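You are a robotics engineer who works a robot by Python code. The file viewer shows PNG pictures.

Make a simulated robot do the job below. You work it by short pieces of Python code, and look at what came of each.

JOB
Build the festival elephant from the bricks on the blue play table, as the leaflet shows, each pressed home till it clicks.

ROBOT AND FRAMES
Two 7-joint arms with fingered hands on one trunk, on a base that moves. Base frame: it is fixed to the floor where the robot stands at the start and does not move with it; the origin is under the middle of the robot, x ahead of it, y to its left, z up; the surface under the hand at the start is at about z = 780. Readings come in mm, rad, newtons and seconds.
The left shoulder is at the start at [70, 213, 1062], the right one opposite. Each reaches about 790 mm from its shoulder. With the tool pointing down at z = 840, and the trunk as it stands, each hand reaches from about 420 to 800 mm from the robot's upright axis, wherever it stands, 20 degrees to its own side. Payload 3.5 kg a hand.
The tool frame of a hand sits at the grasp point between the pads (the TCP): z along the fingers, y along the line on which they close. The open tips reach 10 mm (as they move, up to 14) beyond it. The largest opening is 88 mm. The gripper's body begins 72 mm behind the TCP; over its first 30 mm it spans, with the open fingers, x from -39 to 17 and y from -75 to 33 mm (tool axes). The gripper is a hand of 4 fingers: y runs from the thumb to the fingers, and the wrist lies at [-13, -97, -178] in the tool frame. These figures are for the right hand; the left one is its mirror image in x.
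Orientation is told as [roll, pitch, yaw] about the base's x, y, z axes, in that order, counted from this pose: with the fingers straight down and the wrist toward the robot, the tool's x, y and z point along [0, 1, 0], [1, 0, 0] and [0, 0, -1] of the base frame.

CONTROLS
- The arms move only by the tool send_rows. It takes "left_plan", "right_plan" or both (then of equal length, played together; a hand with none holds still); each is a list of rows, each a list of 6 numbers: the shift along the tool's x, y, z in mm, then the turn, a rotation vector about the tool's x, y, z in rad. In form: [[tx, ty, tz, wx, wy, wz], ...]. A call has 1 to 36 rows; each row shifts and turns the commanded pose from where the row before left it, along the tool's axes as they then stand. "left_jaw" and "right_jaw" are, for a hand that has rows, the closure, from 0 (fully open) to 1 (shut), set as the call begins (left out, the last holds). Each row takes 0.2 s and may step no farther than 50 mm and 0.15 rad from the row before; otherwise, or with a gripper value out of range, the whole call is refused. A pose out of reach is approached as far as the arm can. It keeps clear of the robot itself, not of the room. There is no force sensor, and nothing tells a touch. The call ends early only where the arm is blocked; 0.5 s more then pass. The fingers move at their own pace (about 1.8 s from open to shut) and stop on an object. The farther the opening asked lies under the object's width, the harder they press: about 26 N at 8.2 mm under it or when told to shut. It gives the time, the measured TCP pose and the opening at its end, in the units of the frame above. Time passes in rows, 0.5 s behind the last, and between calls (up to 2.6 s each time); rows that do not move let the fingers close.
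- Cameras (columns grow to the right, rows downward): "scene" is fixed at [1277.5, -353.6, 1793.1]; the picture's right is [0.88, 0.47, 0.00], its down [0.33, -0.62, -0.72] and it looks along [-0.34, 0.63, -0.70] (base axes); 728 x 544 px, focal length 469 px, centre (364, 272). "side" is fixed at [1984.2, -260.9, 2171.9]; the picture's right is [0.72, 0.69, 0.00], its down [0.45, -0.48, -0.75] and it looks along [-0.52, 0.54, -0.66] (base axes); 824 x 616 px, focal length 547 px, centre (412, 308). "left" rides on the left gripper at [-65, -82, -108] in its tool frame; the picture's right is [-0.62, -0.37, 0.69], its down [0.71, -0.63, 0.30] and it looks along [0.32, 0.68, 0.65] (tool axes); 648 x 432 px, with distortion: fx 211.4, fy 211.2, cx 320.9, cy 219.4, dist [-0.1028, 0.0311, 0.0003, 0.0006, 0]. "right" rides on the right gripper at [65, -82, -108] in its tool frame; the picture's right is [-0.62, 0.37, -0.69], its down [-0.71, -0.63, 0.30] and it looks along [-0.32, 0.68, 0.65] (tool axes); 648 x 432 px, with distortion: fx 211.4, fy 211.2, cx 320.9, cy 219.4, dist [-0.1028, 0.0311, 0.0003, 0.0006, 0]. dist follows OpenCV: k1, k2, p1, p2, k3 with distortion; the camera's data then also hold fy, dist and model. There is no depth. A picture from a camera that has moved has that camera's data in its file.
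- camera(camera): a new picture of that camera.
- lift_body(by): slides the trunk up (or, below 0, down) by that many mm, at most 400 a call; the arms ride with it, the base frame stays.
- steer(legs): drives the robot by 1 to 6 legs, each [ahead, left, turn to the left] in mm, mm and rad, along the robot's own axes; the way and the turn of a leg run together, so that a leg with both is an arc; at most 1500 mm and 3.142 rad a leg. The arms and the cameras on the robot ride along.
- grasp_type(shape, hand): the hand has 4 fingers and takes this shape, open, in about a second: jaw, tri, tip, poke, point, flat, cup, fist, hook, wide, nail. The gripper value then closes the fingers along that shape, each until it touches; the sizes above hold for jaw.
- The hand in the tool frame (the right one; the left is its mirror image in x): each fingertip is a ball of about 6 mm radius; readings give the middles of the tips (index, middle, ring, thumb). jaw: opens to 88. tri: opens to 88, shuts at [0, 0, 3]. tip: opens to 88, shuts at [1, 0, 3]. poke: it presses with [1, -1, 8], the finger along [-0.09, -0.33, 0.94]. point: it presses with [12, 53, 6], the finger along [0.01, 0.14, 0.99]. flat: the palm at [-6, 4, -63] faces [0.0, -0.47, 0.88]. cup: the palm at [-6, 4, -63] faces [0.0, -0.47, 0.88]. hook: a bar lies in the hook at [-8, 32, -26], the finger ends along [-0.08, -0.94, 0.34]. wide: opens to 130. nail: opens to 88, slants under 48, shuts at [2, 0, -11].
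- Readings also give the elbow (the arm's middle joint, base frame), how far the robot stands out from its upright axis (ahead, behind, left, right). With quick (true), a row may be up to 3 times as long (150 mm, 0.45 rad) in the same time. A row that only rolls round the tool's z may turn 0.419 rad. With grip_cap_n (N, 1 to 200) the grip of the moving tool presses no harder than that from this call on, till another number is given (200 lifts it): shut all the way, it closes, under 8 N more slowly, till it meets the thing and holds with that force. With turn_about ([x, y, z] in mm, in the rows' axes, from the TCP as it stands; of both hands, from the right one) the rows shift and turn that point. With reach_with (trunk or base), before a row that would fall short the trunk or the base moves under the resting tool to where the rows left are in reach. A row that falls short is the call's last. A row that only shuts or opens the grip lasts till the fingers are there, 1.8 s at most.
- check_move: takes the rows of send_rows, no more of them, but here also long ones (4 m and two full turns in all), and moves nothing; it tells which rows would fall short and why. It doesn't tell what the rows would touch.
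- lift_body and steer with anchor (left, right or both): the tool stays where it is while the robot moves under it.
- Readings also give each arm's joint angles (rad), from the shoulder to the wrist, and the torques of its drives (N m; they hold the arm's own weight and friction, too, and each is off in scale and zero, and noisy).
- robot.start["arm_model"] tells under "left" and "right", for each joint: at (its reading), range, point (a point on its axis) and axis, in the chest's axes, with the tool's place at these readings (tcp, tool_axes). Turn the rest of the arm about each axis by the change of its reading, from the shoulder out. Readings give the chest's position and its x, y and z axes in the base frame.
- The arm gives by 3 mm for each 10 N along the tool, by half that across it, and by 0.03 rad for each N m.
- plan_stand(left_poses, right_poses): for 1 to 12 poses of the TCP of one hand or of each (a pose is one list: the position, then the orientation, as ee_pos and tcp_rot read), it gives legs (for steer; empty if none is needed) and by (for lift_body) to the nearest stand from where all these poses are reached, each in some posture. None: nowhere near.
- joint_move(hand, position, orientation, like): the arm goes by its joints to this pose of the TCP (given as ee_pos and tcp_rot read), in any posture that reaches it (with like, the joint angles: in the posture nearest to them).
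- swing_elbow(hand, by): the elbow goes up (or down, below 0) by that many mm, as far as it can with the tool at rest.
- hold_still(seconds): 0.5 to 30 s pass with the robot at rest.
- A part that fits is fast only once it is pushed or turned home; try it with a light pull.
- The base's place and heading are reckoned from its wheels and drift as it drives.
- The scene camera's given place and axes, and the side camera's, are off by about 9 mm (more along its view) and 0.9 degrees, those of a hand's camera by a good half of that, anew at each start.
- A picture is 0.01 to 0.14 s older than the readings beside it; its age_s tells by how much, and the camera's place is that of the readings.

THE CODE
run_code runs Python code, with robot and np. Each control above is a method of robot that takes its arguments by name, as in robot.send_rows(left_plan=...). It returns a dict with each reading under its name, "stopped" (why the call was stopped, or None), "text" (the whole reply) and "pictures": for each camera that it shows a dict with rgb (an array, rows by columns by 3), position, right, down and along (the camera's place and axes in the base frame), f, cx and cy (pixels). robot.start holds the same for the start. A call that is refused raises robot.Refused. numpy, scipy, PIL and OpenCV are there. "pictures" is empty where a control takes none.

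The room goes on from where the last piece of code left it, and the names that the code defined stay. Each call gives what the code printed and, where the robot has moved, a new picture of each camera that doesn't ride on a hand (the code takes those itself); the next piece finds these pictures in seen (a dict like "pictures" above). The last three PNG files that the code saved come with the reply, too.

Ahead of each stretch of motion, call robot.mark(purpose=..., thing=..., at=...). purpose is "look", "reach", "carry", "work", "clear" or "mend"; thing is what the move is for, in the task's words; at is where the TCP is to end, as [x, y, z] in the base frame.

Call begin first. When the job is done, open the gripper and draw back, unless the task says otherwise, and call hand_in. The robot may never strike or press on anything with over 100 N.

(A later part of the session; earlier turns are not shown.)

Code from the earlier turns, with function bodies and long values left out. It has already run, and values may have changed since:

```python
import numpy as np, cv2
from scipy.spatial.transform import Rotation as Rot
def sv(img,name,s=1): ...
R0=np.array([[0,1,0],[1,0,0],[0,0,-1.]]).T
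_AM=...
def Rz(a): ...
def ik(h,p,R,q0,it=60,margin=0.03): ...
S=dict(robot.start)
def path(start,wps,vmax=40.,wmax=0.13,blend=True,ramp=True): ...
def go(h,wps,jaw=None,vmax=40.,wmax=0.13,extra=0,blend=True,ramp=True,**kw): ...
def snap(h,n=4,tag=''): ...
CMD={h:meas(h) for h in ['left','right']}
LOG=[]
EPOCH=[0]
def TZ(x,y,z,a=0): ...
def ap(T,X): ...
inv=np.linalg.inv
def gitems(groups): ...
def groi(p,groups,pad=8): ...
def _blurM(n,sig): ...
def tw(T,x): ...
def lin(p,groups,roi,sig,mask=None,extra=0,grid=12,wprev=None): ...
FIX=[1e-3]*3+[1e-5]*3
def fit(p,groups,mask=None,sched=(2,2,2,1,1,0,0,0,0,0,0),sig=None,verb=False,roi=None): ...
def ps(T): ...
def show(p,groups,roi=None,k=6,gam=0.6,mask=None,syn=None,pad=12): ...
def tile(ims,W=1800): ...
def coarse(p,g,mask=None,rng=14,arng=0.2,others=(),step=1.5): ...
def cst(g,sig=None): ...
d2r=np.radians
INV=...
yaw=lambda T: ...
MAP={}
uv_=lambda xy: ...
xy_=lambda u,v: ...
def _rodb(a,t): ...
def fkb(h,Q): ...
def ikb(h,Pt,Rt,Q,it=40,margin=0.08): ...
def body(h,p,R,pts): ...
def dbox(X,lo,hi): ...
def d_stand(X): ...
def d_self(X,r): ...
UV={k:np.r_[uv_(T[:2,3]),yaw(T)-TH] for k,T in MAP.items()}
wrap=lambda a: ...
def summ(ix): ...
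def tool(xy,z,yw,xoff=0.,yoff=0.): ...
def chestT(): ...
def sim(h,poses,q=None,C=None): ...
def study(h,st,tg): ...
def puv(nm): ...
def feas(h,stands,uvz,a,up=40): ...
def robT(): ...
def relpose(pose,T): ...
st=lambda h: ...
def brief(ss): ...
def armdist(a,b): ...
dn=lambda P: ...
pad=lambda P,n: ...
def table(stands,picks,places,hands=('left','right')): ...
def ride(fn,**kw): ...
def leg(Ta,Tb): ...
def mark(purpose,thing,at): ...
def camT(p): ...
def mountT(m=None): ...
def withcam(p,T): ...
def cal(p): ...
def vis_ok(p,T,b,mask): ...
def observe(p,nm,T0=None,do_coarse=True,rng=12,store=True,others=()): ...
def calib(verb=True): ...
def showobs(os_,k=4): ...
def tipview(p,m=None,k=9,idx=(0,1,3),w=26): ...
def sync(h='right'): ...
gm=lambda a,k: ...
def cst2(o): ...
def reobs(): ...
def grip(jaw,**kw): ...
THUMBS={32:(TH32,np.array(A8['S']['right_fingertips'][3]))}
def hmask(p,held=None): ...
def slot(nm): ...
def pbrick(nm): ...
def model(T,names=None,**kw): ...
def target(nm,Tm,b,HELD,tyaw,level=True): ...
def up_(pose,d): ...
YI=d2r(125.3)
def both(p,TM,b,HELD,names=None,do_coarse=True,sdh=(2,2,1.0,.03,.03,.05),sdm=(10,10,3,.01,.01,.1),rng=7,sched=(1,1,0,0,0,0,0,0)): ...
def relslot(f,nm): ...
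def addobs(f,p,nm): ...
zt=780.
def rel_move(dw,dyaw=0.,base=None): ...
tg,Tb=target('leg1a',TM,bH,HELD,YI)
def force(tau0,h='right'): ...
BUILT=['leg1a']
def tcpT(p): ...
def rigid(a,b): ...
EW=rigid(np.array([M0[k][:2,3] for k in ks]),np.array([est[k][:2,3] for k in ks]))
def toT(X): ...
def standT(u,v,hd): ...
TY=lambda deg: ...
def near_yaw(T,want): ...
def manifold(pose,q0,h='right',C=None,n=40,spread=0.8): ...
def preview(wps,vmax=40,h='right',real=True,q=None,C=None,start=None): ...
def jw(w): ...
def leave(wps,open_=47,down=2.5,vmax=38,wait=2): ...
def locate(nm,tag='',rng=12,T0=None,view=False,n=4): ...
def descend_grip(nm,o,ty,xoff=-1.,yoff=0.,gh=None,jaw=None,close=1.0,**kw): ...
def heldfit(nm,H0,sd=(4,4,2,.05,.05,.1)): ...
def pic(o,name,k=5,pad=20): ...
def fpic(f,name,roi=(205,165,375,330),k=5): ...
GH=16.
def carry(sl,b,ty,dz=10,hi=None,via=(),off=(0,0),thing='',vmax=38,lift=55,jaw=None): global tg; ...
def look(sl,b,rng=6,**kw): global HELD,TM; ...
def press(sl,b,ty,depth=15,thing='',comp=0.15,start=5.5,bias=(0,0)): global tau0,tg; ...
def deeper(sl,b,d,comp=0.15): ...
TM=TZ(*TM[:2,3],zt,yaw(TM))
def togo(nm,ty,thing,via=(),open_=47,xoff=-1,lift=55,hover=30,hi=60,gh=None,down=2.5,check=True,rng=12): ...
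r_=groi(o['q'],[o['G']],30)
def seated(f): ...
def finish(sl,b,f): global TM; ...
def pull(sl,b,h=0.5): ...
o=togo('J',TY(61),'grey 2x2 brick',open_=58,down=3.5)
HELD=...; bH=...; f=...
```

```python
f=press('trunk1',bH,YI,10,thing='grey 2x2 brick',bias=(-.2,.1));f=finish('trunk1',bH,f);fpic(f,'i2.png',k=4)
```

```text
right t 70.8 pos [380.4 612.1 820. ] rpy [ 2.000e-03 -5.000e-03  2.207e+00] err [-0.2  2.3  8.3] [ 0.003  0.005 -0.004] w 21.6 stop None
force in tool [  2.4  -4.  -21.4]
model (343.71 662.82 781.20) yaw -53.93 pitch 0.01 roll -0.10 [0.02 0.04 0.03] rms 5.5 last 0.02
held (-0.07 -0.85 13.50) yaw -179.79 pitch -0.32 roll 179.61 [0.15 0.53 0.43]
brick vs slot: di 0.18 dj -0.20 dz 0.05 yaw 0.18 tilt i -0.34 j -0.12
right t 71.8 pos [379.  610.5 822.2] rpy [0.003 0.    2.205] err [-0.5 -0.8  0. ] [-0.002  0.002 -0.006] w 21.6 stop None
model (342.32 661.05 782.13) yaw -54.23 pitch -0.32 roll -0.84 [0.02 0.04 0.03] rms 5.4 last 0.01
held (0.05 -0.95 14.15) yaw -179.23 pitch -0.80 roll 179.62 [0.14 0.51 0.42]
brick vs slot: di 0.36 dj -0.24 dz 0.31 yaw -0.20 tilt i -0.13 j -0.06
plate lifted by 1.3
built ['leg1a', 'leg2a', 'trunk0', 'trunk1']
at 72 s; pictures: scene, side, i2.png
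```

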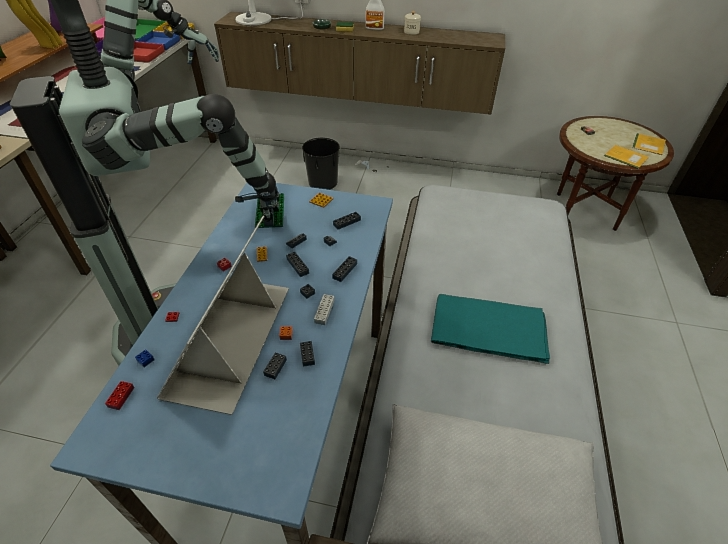

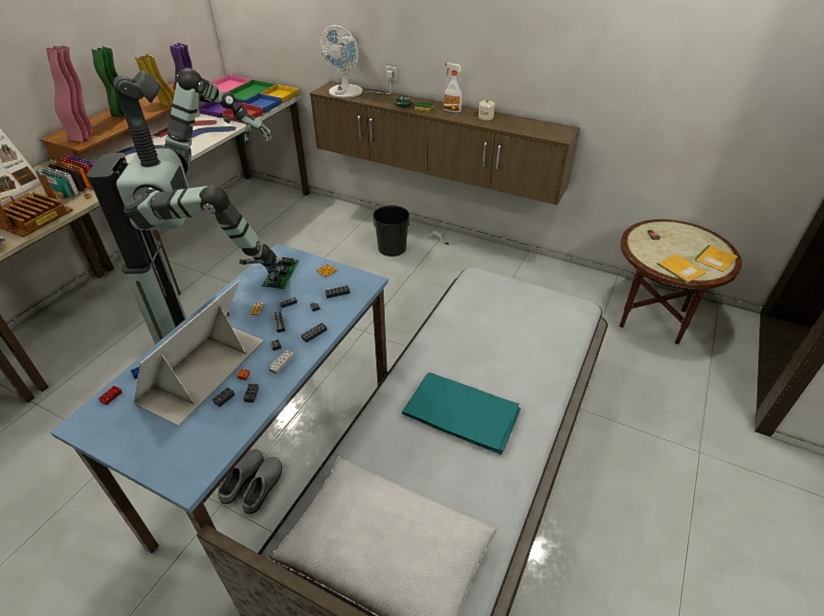

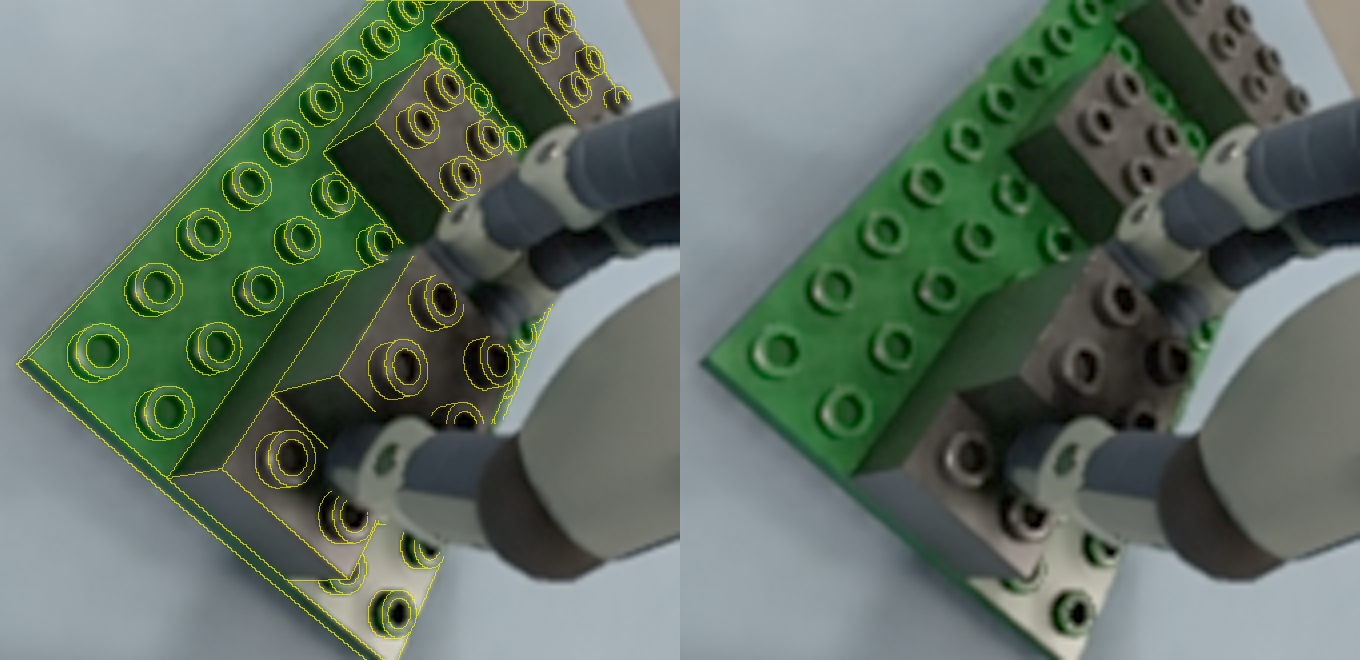

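```python
def gapfit(p,TM,sl,names=None):
    """height and tilt of one seated brick, its place on the studs taken as given"""
    names=[n for n in (BUILT if names is None else names) if n!=sl];q=cal(p)
    gm_=model(TM,names,sd=[5,5,5,.02,.02,.1]);b=pbrick(sl);T0=TM@b['T'];b['T']=np.eye(4);gh=dict(b=[b],T=T0,sd=FIX);mk=hmask(p,gh)
    gm2=model(TM,names+[sl],sd=[5,5,5,.02,.02,.1]);fit(q,[gm2],mk,sched=(0,0,0));T=gm2['T']
    gm_=model(T,names,sd=FIX);gh=dict(b=[b],T=T@slot(sl),sd=[.02,.02,3,.05,.05,.001]);fit(q,[gm_,gh],mk,sched=(0,0,0,0),roi=groi(q,[gh],10))
    D=inv(T@slot(sl))@gh['T'];e=np.degrees(Rot.from_matrix(D[:3,:3]).as_rotvec());print('gap of %s: %.2f mm, tilt %.2f %.2f'%(sl,D[2,3],e[0],e[1]));return D
gapfit(f['p'],f['TM'],'trunk1');gapfit(f['p'],f['TM'],'trunk0');gapfit(f['p'],f['TM'],'leg2a')
def W(u,v,z,deg): return ap(EW,np.r_[xy_(u,v),z]),Rz(TY(deg))@R0
def pickpose(nm,deg,gh=None): return tool(MAP[nm][:2,3],zt+(gh or GH),near_yaw(MAP[nm],TY(deg)),-1)
def placepose(sl,deg): return tool((TM@slot(sl))[:2,3],(TM@slot(sl))[2,3]+15,near_yaw(TM,TY(deg)))
def chest_at(u,v,hd,z): return standT(u,v,d2r(hd))@TZ(3,0,z)
def trial(C,start,wps,q0):
    q,e=ik('right',ap(inv(C),start[0]),C[:3,:3].T@start[1],q0);ss=sim('right',path(start,wps,45,0.2),q,C)
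    m=_AM['right']['rng'];Q=np.array([o['q'] for o in ss])
    return max(o['e'] for o in ss),min(o['leaf'] for o in ss),min(o['self'] for o in ss),Q[-1],min((Q-m[:,0]).min(),(m[:,1]-Q).min())
q0=np.array(S['right_joint angles']);st0=up_(placepose('leg1b',108),40)
for stn in[(-150,520,50,1275),(-150,600,50,1275),(-150,600,65,1275),(-150,680,65,1275),(-150,520,65,1275),(-150,600,65,1210),(-150,600,80,1275)]:
    C=chest_at(*stn);out=[]
    for nm,deg in[('C',172),('D',203),('D',113),('I',146),('white',89),('orange',192)]:
        g=pickpose(nm,deg);dm=(deg+108)/2
        e,l,sf,q,mg=trial(C,st0,[W(400,760,875,min(deg,140)),W(420,UV[nm][1]+50,865,deg),up_(g,45),g],q0);out.append('%s%d e%.0f l%.0f s%.0f m%.2f'%(nm,deg,e,l,sf,mg))
    print(stn,' | '.join(out))
```

```text
gap of trunk1: -0.12 mm, tilt -0.13 -0.22
gap of trunk0: 0.02 mm, tilt 0.02 -0.19
gap of leg2a: 0.17 mm, tilt 0.01 0.30
(-150, 520, 50, 1275) C172 e0 l53 s32 m0.22 | D203 e0 l74 s33 m0.22 | D113 e0 l70 s33 m0.22 | I146 e0 l89 s32 m0.22 | white89 e0 l53 s32 m0.22 | orange192 e0 l68 s33 m0.22
(-150, 600, 50, 1275) C172 e0 l53 s48 m0.28 | D203 e0 l71 s48 m0.03 | D113 e0 l46 s48 m0.36 | I146 e0 l89 s48 m0.36 | white89 e0 l53 s48 m0.36 | orange192 e0 l68 s48 m0.31
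(-150, 600, 65, 1275) C172 e0 l53 s79 m0.03 | D203 e0 l64 s79 m0.03 | D113 e0 l15 s79 m0.21 | I146 e0 l89 s79 m0.53 | white89 e0 l53 s78 m0.53 | orange192 e0 l68 s79 m0.16
(-150, 680, 65, 1275) C172 e27 l32 s92 m0.03 | D203 e51 l64 s92 m0.03 | D113 e59 l14 s92 m0.06 | I146 e0 l89 s92 m0.48 | white89 e0 l53 s92 m0.34 | orange192 e0 l68 s92 m0.03
(-150, 520, 65, 1275) C172 e0 l53 s66 m0.22 | D203 e0 l76 s67 m0.14 | D113 e0 l73 s66 m0.43 | I146 e0 l89 s66 m0.53 | white89 e0 l53 s66 m0.53 | orange192 e0 l68 s67 m0.32
(-150, 600, 65, 1210) C172 e0 l53 s76 m0.03 | D203 e0 l73 s76 m0.03 | D113 e20 l5 s76 m0.03 | I146 e0 l89 s76 m0.56 | white89 e0 l53 s75 m0.32 | orange192 e0 l68 s76 m0.03
(-150, 600, 80, 1275) C172 e14 l2 s110 m0.03 | D203 e41 l70 s110 m0.03 | D113 e34 l31 s110 m0.03 | I146 e0 l89 s110 m0.43 | white89 e0 l53 s110 m0.14 | orange192 e0 l68 s110 m0.03
at 72 s; pictures: none, as the robot has not moved
```

```python
NS=(-150,530,58,1275);C=chest_at(*NS)
for nm,deg in[('C',172),('D',203),('I',146),('white',89),('orange',192)]:
    g=pickpose(nm,deg);e,l,sf,q,mg=trial(C,st0,[W(400,760,875,min(deg,140)),W(420,UV[nm][1]+50,865,deg),up_(g,45),g],q0);print(nm,deg,round(e),round(l),round(sf),round(mg,2),q.round(2))
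for nm,deg in[('E',134),('E',224),('E',44),('F',71),('F',161),('F',-19),('G',46),('G',136),('L',57),('K',145),('yel44',71),('yel24',203),('yel24',113)]:
    g=pickpose(nm,deg);e,l,sf,q,mg=trial(C,st0,[up_(g,60),g],q0);print(nm,deg,round(e),round(l),round(sf),round(mg,2))
for sl,deg in[('leg1b',108),('bodyF',108),('bodyF',18),('bodyF',198),('white',18),('white',198),('white',108)]:
    g=placepose(sl,deg);e,l,sf,q,mg=trial(C,st0,[up_(g,60),g],q0);print('>',sl,deg,round(e),round(l),round(sf),round(mg,2))
def sweep(Ta,Tb,dz=0,q=None):
    out=[];lg=leg(Ta,Tb);q=np.array(S['right_joint angles']) if q is None else q
    pp,RR,pts,_=fkb('right',q[None]);X,r=body('right',pp,RR,pts)
    for t in np.linspace(0,1,7):
        a=lg[2]*t;Vm=np.eye(2)*t if abs(a)<1e-6 else t*np.array([[np.sin(a),np.cos(a)-1],[1-np.cos(a),np.sin(a)]])/a;T=Ta@TZ(*(Vm@lg[:2]),0,a)
        Xw=toT(ap(T@TZ(3,0,S['chest position'][2]+dz),X[0]));col=toT(ap(T,[[-10,-105,0],[-10,105,0],[0,0,0]]))
        out.append((round((d_stand(Xw)-r).min()),round(col[:2,0].max()),round(np.hypot(*(col[2,:2]-[45,1065])))))
    print('sweep (leaflet, column u, leg)',out,'legs',np.round(lg,2))
sweep(robT(),standT(NS[0],NS[1],d2r(NS[2])),93)
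```

```text
C 172 0 53 53 0.37 [ 1.13  1.15 -0.16  0.93 -0.93 -0.96 -2.61]
D 203 0 76 53 0.19 [ 1.09  0.95 -0.21  0.62 -0.9  -1.14 -2.81]
I 146 0 89 53 0.4 [ 1.45  0.82 -0.13  1.13 -0.87 -0.68 -1.94]
white 89 0 53 52 0.4 [ 1.47  1.2   0.07  1.28 -0.69 -0.3  -1.54]
orange 192 0 68 53 0.33 [ 1.31  0.69 -0.62  1.13 -1.08 -0.7  -2.61]
E 134 0 31 52 0.4
E 224 0 88 52 0.39
E 44 0 -36 52 0.4
F 71 0 66 52 0.4
F 161 33 16 53 0.03
F -19 0 79 52 0.4
G 46 0 102 51 0.39
G 136 71 61 51 0.26
L 57 0 59 52 0.4
K 145 2 26 52 0.16
yel44 71 13 116 27 0.07
yel24 203 0 79 51 0.39
yel24 113 0 -36 52 0.4
> leg1b 108 0 192 44 0.33
> bodyF 108 0 190 50 0.39
> bodyF 18 0 217 7 0.04
> bodyF 198 34 165 14 0.03
> white 18 0 218 29 0.08
> white 198 0 186 48 0.35
> white 108 0 175 51 0.4
sweep (leaflet, column u, leg) [(163, -246, 441), (153, -223, 462), (145, -198, 483), (139, -169, 504), (135, -137, 526), (129, -103, 548), (117, -66, 569)] legs [ -72.71 -277.77    0.49]
at 72 s; pictures: none, as the robot has not moved
```

```python
GONE={'A','A2','B','H','J','base'}
def reloc(n=4,rng=16,maxd=420,view=None):
    global EW,TM
    p=snap('right',n,'reloc');q=cal(p);mk=hmask(p);a=[];b=[];os_=[]
    c=[nm for nm in MAP if nm not in GONE and vis_ok(q,MAP[nm],INV[nm][0],mk)>0.7 and np.linalg.norm(MAP[nm][:3,3]-q['position'])<maxd and not hidden(q,MAP[nm][:3,3])]
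    for nm in sorted(c,key=lambda nm:np.linalg.norm(MAP[nm][:3,3]-q['position']))[:5]:
        o=observe(p,nm,rng=rng,store=False);os_.append(o)
        if o['rms']<8.5: a.append(MAP[nm][:2,3]);b.append(o['G']['T'][:2,3])
    if view: sv(showobs(os_,3),view)
    if len(a)<2: print('too few',c);return p
    D=rigid(np.array(a),np.array(b));print('shift at the bricks',(np.mean(b,0)-np.mean(a,0)).round(1),'turn %.2f'%np.degrees(yaw(D)),'res',(ap(D,np.c_[a,np.zeros(len(a))])[:,:2]-b).round(1).tolist())
    EW=D@EW;TM=D@TM
    for k in MAP: MAP[k]=D@MAP[k]
    return p
def hidden(q,X):
    L=q['position']+(X+[0,0,10]-q['position'])*np.linspace(0,1,150)[:,None];return d_stand(toT(L)).min()<12
g=pickpose('D',203);mark('reach','third grey 2x4 brick (behind the leaflet)',g[0])
r=leave([up_(CMD['right'],30)],47,1.5)
r=ride(robot.lift_body,by=90)
r=ride(robot.steer,legs=[leg(robT(),standT(NS[0],NS[1],d2r(NS[2])))]);EPOCH[0]+=1;sync();print(S['robot x, y, heading'],S['chest position'],toT(np.array(S['chest position'])))
p=reloc(view='j1.png')
```

```text
right t 73.2 pos [378.8 612.3 851.4] rpy [ 3.000e-03 -2.000e-03  2.205e+00] err [-0.7  1.  -0.8] [-0.     0.004 -0.006] w 46.7 stop None
STOPPED stopped in leg 1: the robot was blocked (the scanner: something stands in the base's way); the commanded pose is now the measured one
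[184.5, 180.9, 1.319] [187.0, 182.5, 1272.9] [-153.73227724  539.91942692 1272.9       ]
35 yel24 (459.46 471.04 780.76) yaw 130.85 pitch -0.58 roll 0.03 rms 6.4 last 0.01
35 L (516.22 577.35 780.18) yaw 166.17 pitch -0.51 roll -0.28 rms 4.3 last 0.02
shift at the bricks [-3.1  2.6] turn 0.13 res [[-0.3, -0.7], [0.3, 0.7]]
at 81 s; pictures: scene, side, j1.png
```

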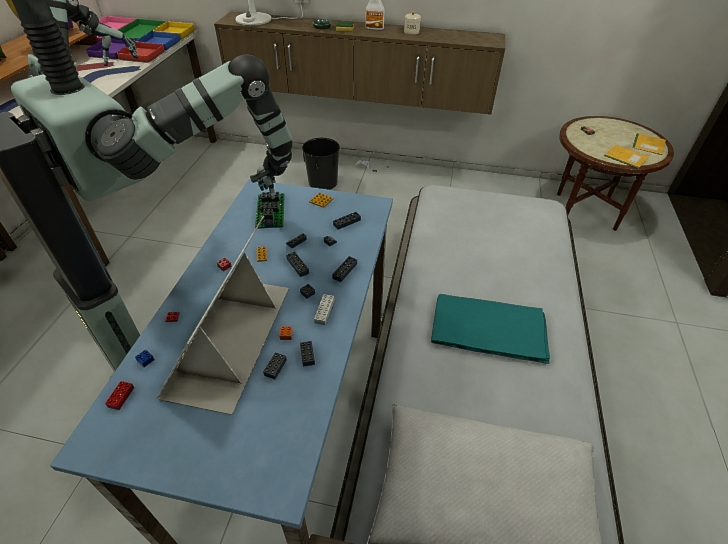

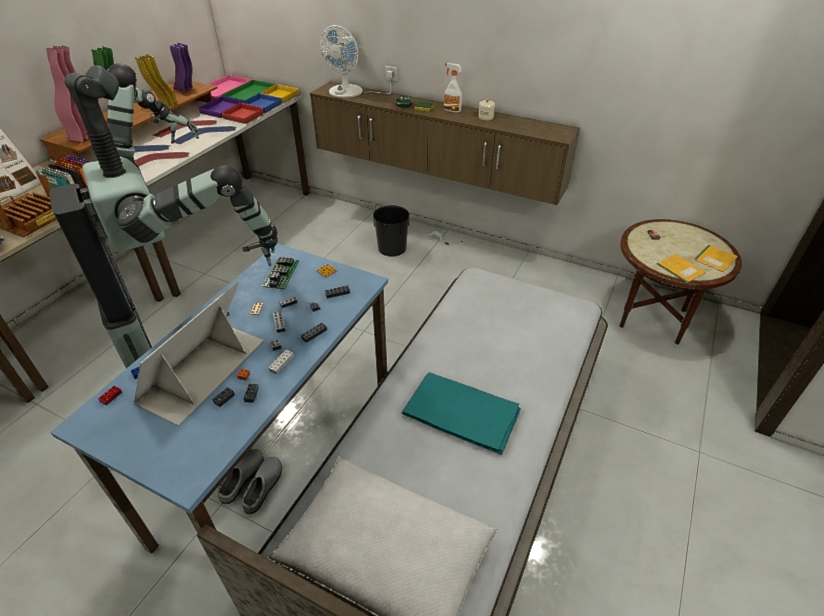

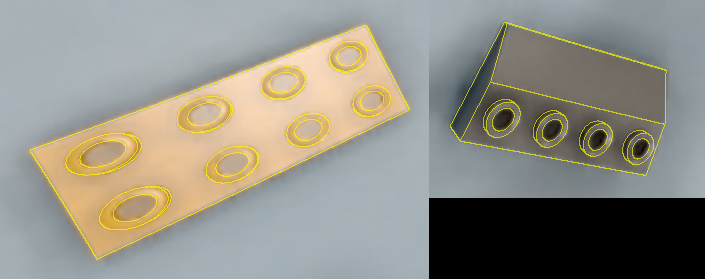

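```python
print(LOG[-1].split('\n')[0:2],[l for l in LOG[-1].split('\n') if 'stands' in l or 'stop' in l.lower()])
g=pickpose('D',203);viaD=[W(400,760,890,140),W(425,UV['D'][1]+70,870,203)]
ss=preview(viaD+[up_(g,45),g]);print([round(o['leaf']) for o in ss])
sv(p['rgb'],'j2.png',1.5)
```

```text
['t: 81.2', 'left_ee_pos: [-177.9, 633.0, 1211.3]'] ['stands out: [489.0, 265.0, 529.0, 365.0]', "stopped in leg 1: the robot was blocked (the scanner: something stands in the base's way); the commanded pose is now the measured one"]
rows 19 e 0 leaf 71 self 87 q [ 1.13  0.94 -0.2   0.64 -0.82 -1.16 -2.88] q4max 1.81 worst leaf (12, 15) lowest arm z 934
every row is in reach
[110, 87, 73, 71, 85, 109, 126, 139, 123, 113, 106, 87, 83, 81, 96, 123, 130, 97, 87]
at 81 s; pictures: scene, side, j2.png
```

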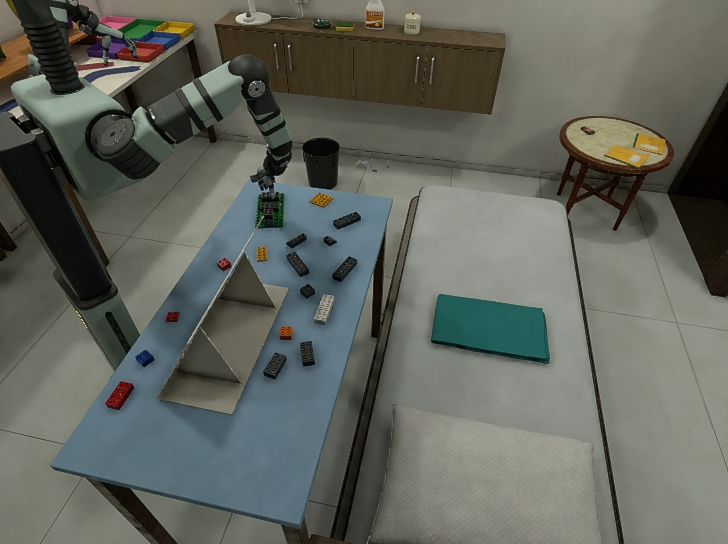

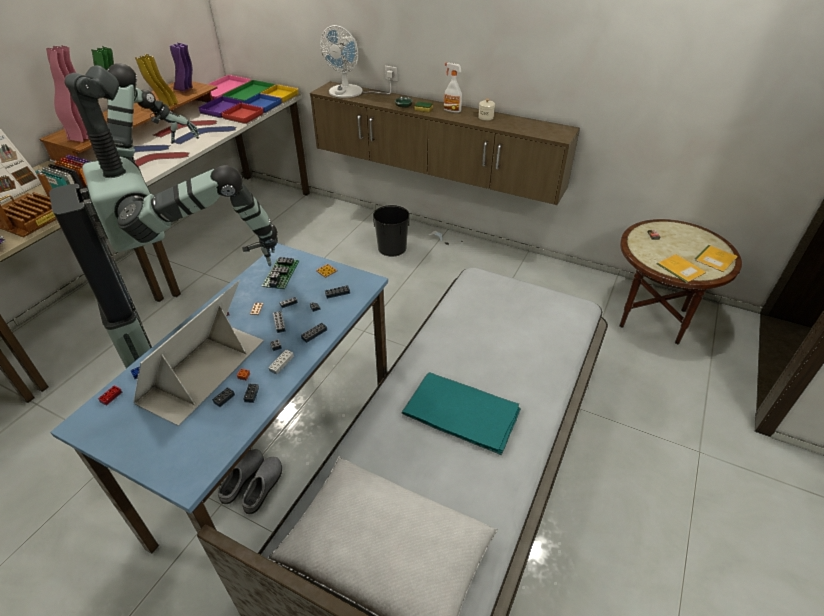

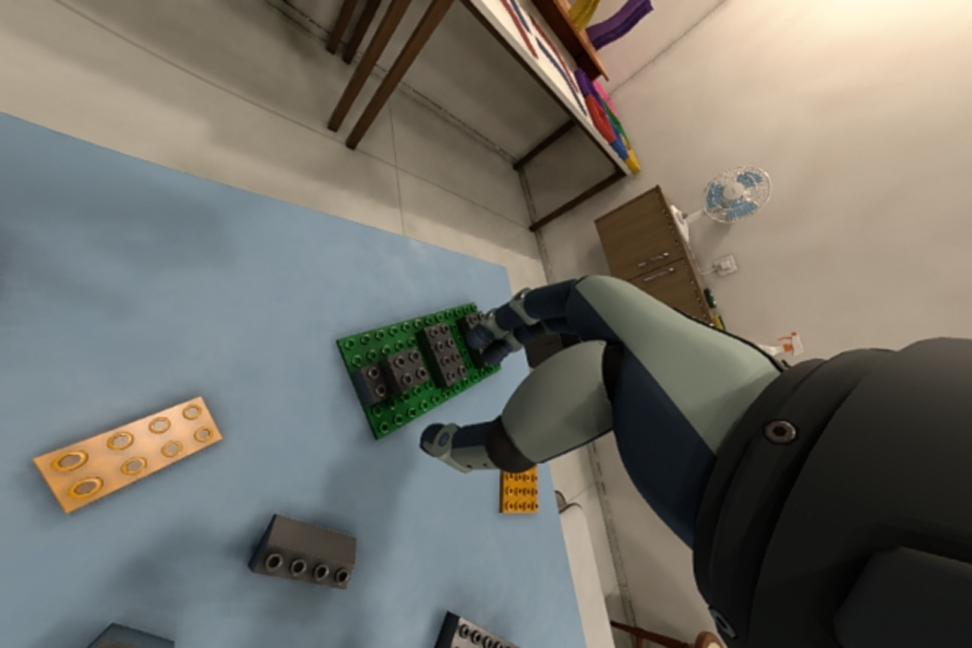

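```python
def remodel(p,rng=8):
    global TM
    q=cal(p);mk=hmask(p);g=model(TM,sd=[10,10,2,.005,.005,.1]);coarse(q,g,mk,rng=rng,arng=0.04,step=1.);i=fit(q,[g],mk,sched=(1,0,0,0,0));print('model',ps(g['T']),'rms %.1f'%i['rms'])
    if i['rms']<9: TM=TZ(*g['T'][:2,3],zt,yaw(g['T']))
    return dict(q=q,G=g,mk=mk)
print(ps(TM));om=remodel(p)
viaD=[W(400,785,890,140),W(430,UV['D'][1]+70,870,203)]
r=go('right',viaD+[up_(g,45),up_(g,30)],vmax=36);print(S['right_joint angles'],toT(np.array(S['right_elbow'])).round())
o=locate('D');sv(o['p']['rgb'],'k1.png',1.5);pic(o,'k2.png',4)
```

```text
(338.86 663.32 780.00) yaw -54.10 pitch 0.00 roll 0.00
model (339.71 664.98 780.93) yaw -54.00 pitch 0.11 roll -0.14 rms 5.8
right t 86.2 pos [807.3 228.7 828.3] rpy [ 0.     0.    -2.412] err [ 0.9 -0.8  2.3] [0. 0. 0.] w 46.6 stop None
[1.283, 0.927, -0.431, 0.744, -0.984, -1.1, -2.793] [ 350.  474. 1200.]
36 D (807.83 219.93 781.49) yaw 131.87 pitch -0.14 roll 0.21 rms 2.9 last 0.01
  in tool (6.89 5.45 46.81) yaw 179.93 pitch 0.14 roll -179.79
at 86 s; pictures: scene, side, k1.png, k2.png
```

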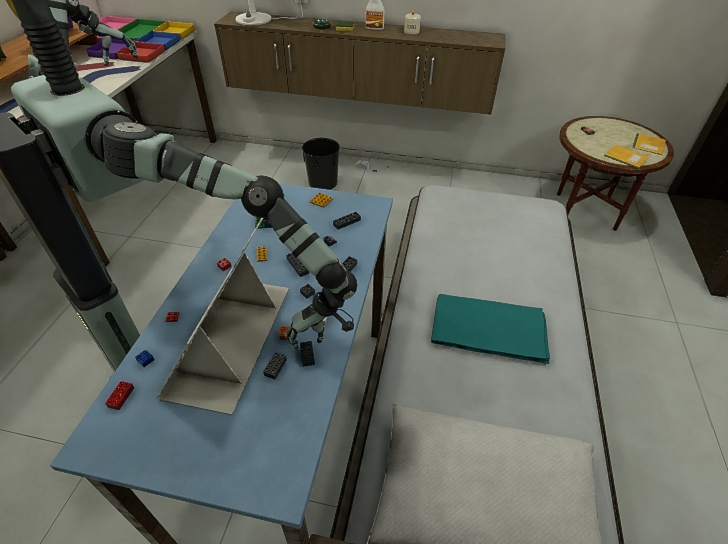

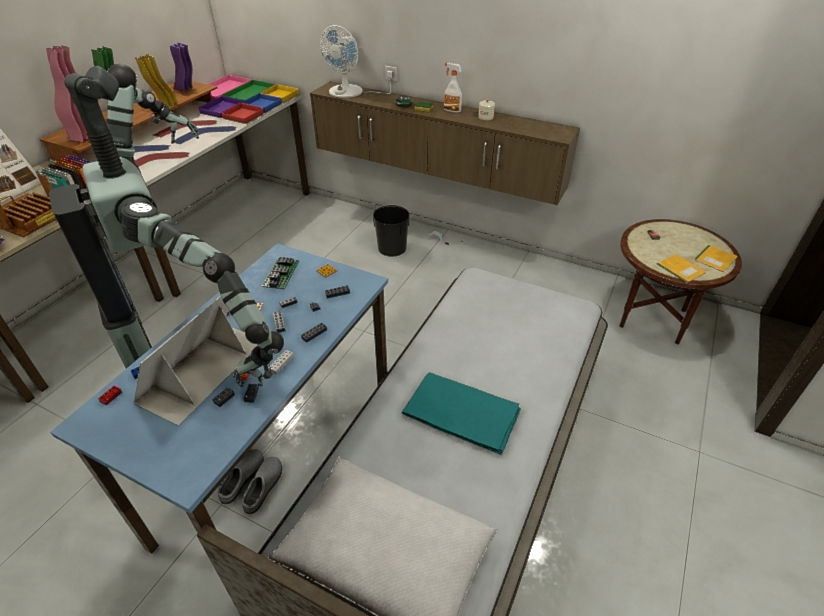

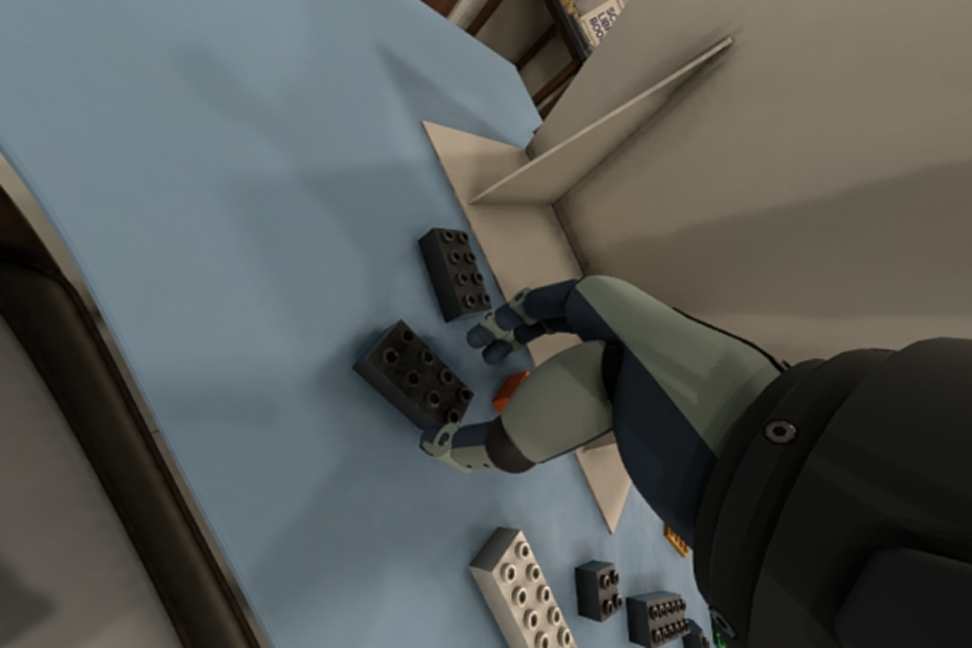

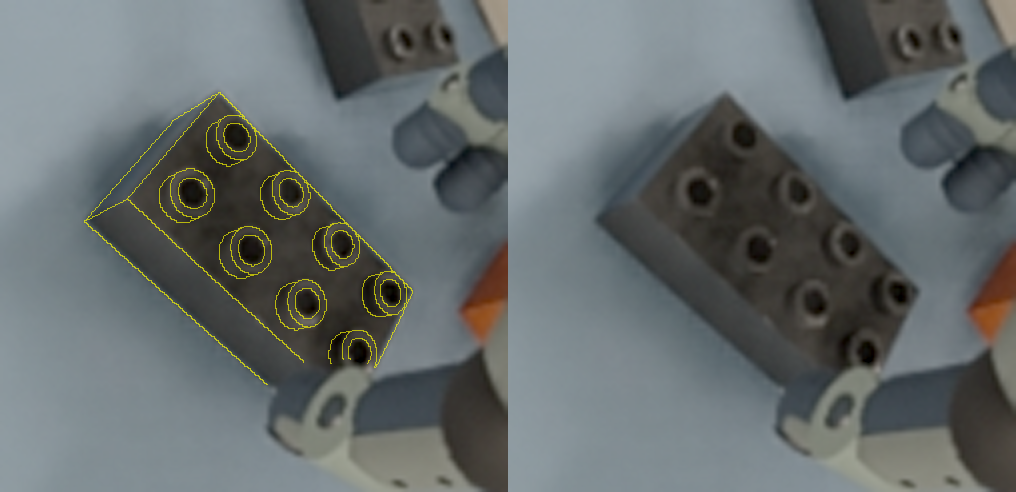

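```python
def refresh(p,nms):
    for nm in nms:
        oo=observe(p,nm,store=False)
        if oo['rms']<9: T=oo['G']['T'];MAP[nm]=TZ(*T[:2,3],zt,yaw(T))
refresh(o['p'],['C','white','I','E'])
HELD,oh=descend_grip('D',o,TY(203),-1);bH=INV['D'][0]
if HELD is not None:
    GONE.add('D');f=carry('leg1b',bH,TY(108),via=[W(430,UV['D'][1]+90,880,200),W(400,785,890,140)],thing='third grey 2x4 brick (hind leg)');fpic(f,'k3.png')
```

```text
36 C (759.89 148.17 781.28) yaw 99.80 pitch 0.04 roll -0.24 rms 3.4 last 0.03
36 white (762.45 368.14 782.04) yaw 107.26 pitch -0.32 roll 0.22 rms 7.1 last 0.01
36 I (680.11 402.07 781.22) yaw -17.65 pitch 0.25 roll 0.12 rms 6.4 last 0.01
36 E (586.29 481.62 780.97) yaw -27.15 pitch 0.33 roll 0.44 rms 8.7 last 0.08
right t 87.6 pos [808.1 219.8 797. ] rpy [ 0.000e+00 -2.000e-03 -2.412e+00] err [-0.4  0.6 -0.5] [-0.001  0.001 -0.001] w 46.6 stop None
37 D (807.92 220.18 780.96) yaw 131.63 pitch -0.08 roll 0.28 rms 2.6 last 0.01
  in tool (-0.41 -0.15 16.04) yaw -179.83 pitch 0.08 roll -179.83
right t 88.9 pos [808.1 220.1 797.2] rpy [ 0.     0.    -2.412] err [-0.4  0.9 -0.3] [ 0.     0.    -0.001] w 26.3 stop None
[[6.8, 17.3, 3.0], [-6.8, 16.7, 3.3], [-21.0, -6.2, -47.5], [0.0, -21.8, 1.8]]
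held (-0.46 -0.53 15.96) yaw -179.84 pitch 0.07 roll -179.47 rms 2.5 [0.11 0.06 0.12]
rows 23 e 0 leaf 89 self 38 q [ 1.58 -0.15  0.28  1.15 -0.16  0.03 -0.77] q4max 1.38 worst leaf (27, 15) lowest arm z 955
every row is in reach
right t 94.9 pos [302.  714.2 830.1] rpy [4.000e-03 1.000e-03 2.204e+00] err [ 0.1 -2.1 -1.1] [-0.003  0.003  0.002] w 21.9 stop None
[1.581, -0.091, 0.367, 1.183, -0.119, 0.04, -0.855]
model (340.76 665.24 781.20) yaw -54.03 pitch -0.05 roll -0.08 [0.01 0.01 0.02] rms 6.7 last 0.01
held (-1.33 0.18 16.44) yaw -179.48 pitch 1.32 roll 179.80 [0.08 0.2  0.2 ]
brick vs slot: di 0.67 dj -1.39 dz 7.25 yaw -0.21 tilt i 1.17 j -0.21
at 95 s; pictures: scene, side, k3.png
```

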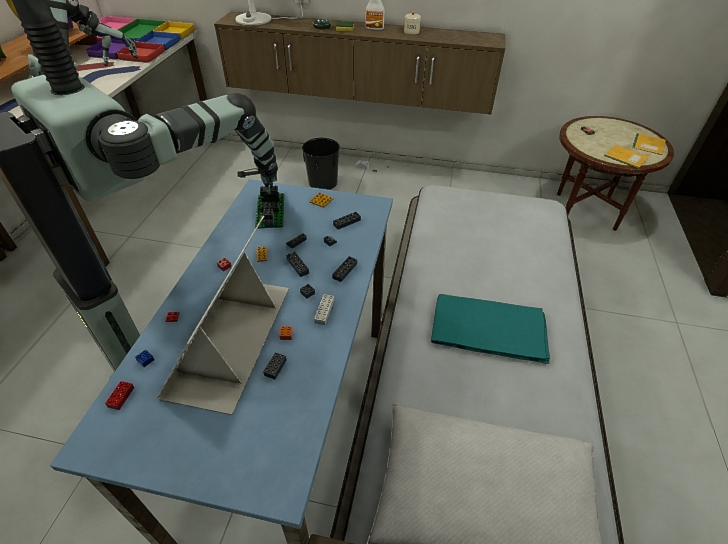

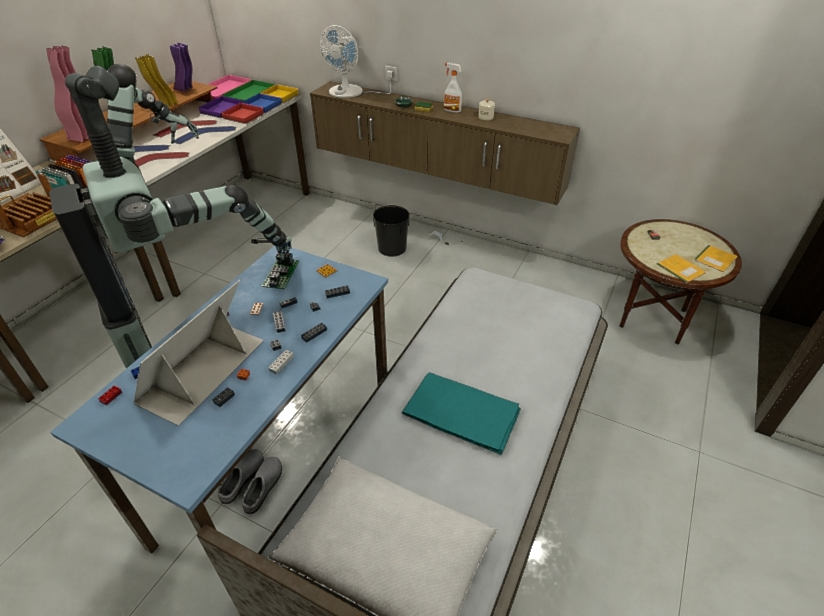

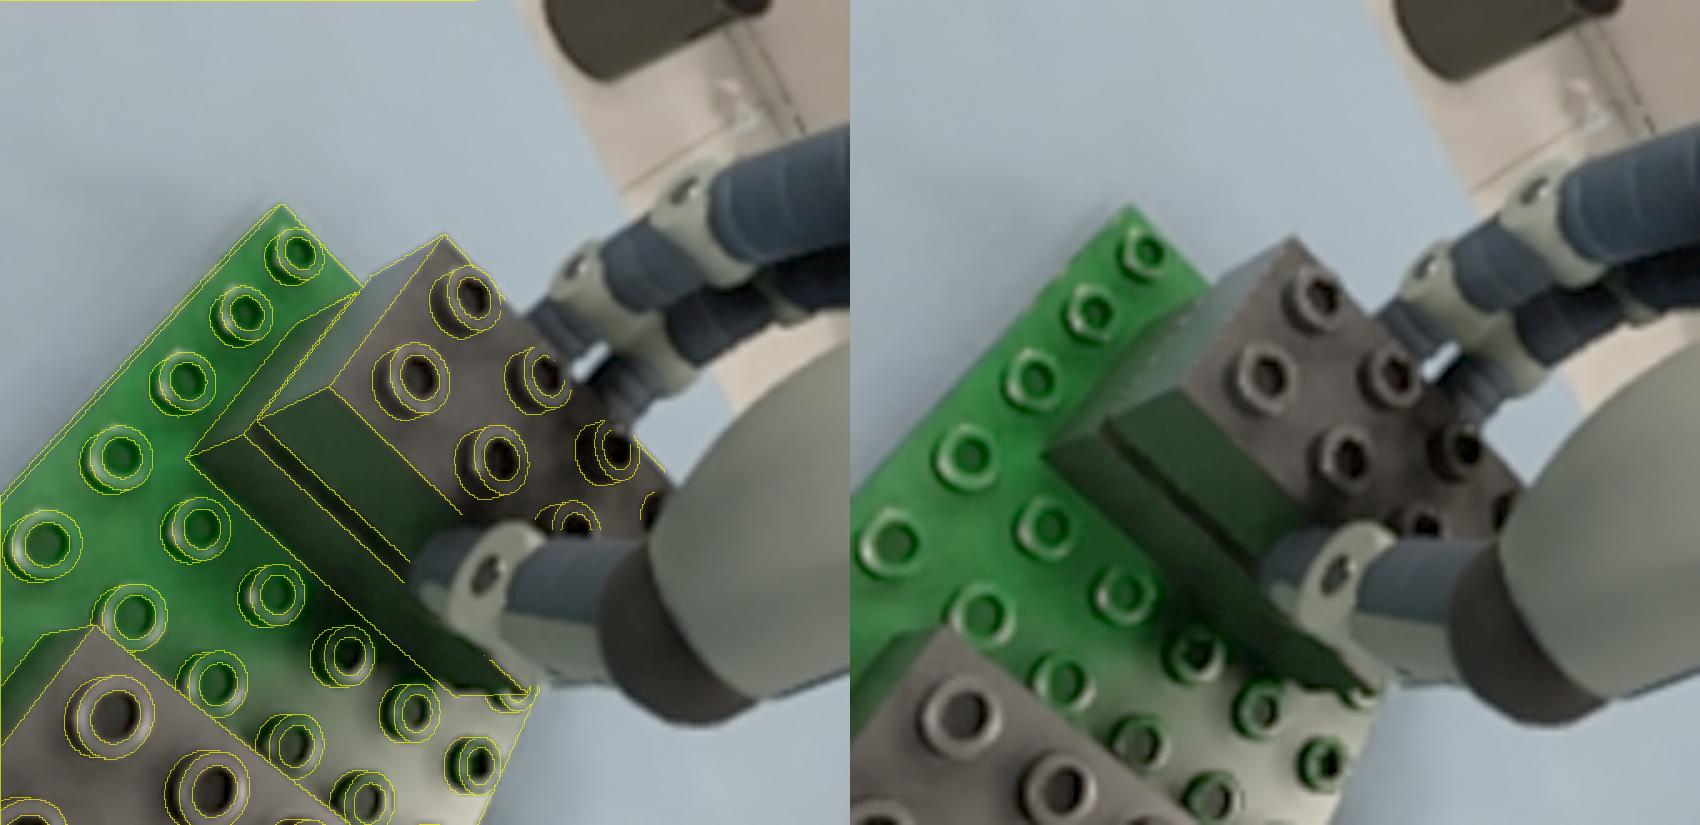

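```python
def finish(sl,b,f):
    global TM
    D=gapfit(f['p'],f['TM'],sl);f['D']=D
    if not seated(f): print('NOT SEATED');return f
    f=pull(sl,b);f['D']=gapfit(f['p'],f['TM'],sl)
    if seated(f): BUILT.append(sl);TM=TZ(*TM[:2,3],zt,yaw(TM));print('built',len(BUILT))
    else: print('LOOSE?')
    return f
f=press('leg1b',bH,TY(108),14,thing='third grey 2x4 brick',bias=(-.2,.1));f=finish('leg1b',bH,f);fpic(f,'k4.png',k=4)
```

```text
right t 96.7 pos [301.5 717.8 822.5] rpy [-0.011 -0.013  2.207] err [-2.7  4.1 13.7] [ 0.017 -0.001 -0.001] w 22.2 stop None
force in tool [  2.7 -14.  -44.7]
model (339.94 666.34 780.44) yaw -53.95 pitch 0.08 roll 0.07 [0.01 0.01 0.02] rms 6.6 last 1.39
held (-2.30 -0.08 14.02) yaw 174.19 pitch -0.59 roll 179.63 [0.12 0.32 0.31]
brick vs slot: di -1.18 dj 1.69 dz 2.72 yaw 6.21 tilt i 0.01 j 0.24
gap of leg1b: -0.07 mm, tilt -1.33 1.09
NOT SEATED
at 97 s; pictures: scene, side, k4.png
```

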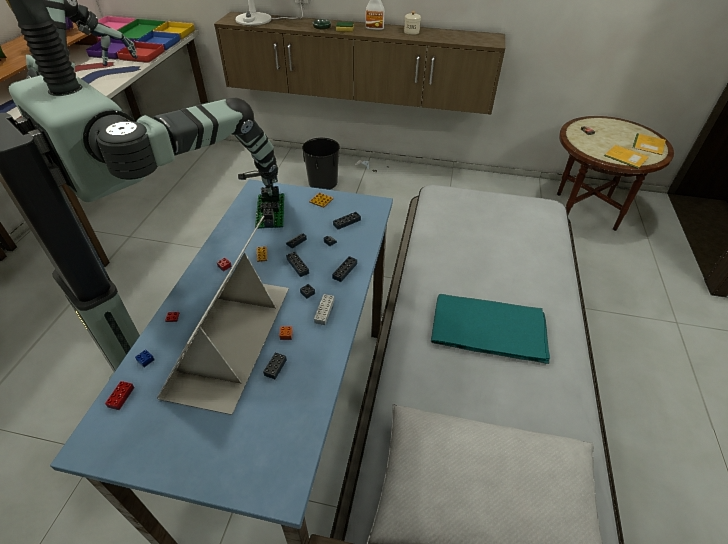

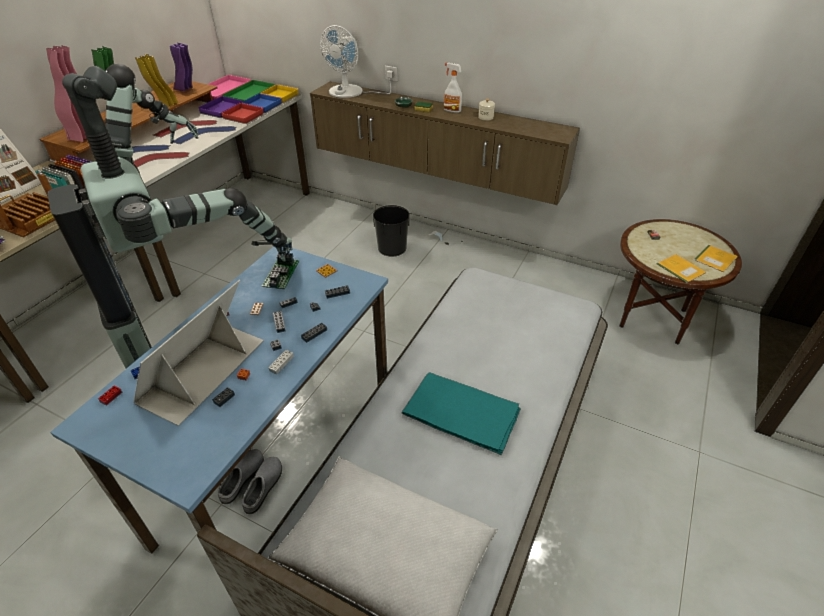

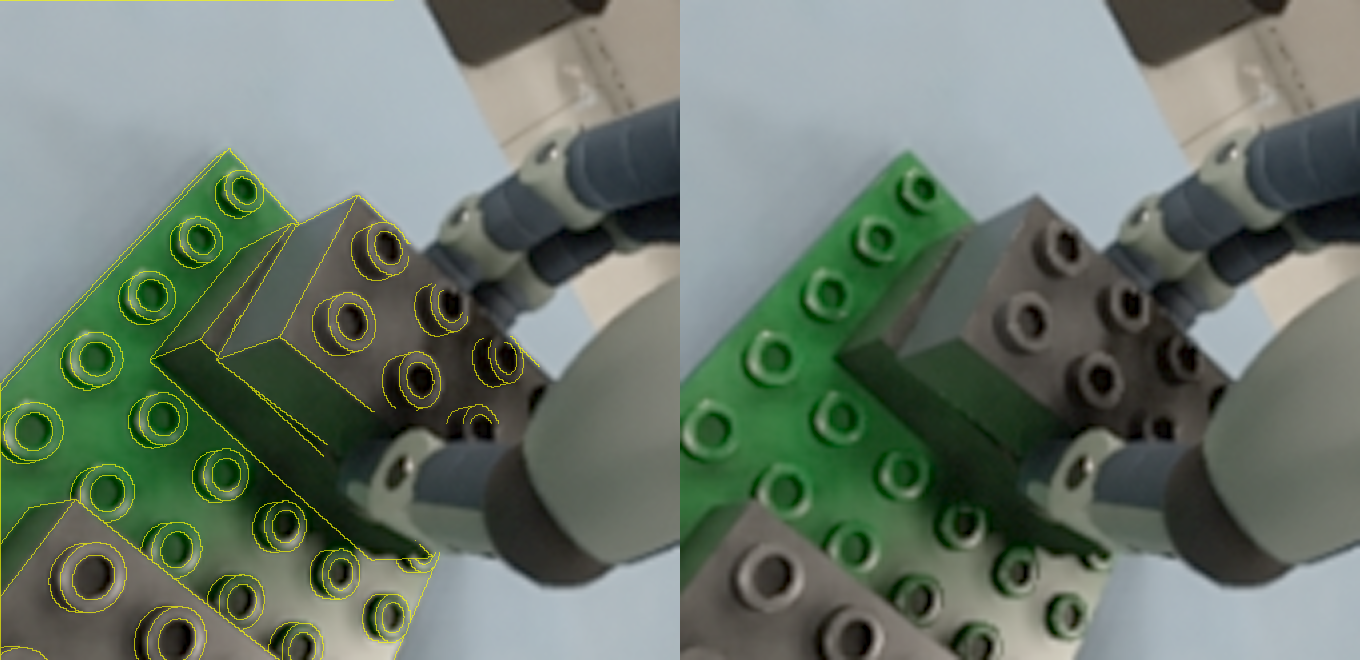

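```python
mark('mend','third grey 2x4 brick (hind leg)',tg[0])
r=go('right',[up_(tg,7)],vmax=8,blend=False)
f=look('leg1b',bH,rng=3,sdh=(3,3,4,.05,.05,.1),sched=(2,1.5,1,1,0,0,0,0,0,0));fpic(f,'k5.png',k=4);print(S['right_fingertips'])
```

```text
right t 98.1 pos [302.8 717.1 829.2] rpy [-0.004  0.003  2.204] err [ 0.1  1.4 -0.6] [-0.    -0.005 -0.004] w 21.8 stop None
model (341.01 666.18 780.36) yaw -54.03 pitch -0.01 roll -0.11 [0.01 0.01 0.02] rms 6.5 last 0.02
held (-1.73 -0.99 14.29) yaw 174.83 pitch -1.46 roll 178.14 [0.08 0.2  0.2 ]
brick vs slot: di 0.56 dj 0.71 dz 9.31 yaw 5.47 tilt i -0.93 j -2.15
[[7.0, 16.2, 3.3], [-6.1, 16.8, 2.9], [-20.8, -4.3, -55.3], [-3.5, -20.8, 1.8]]
at 98 s; pictures: scene, side, k5.png
```

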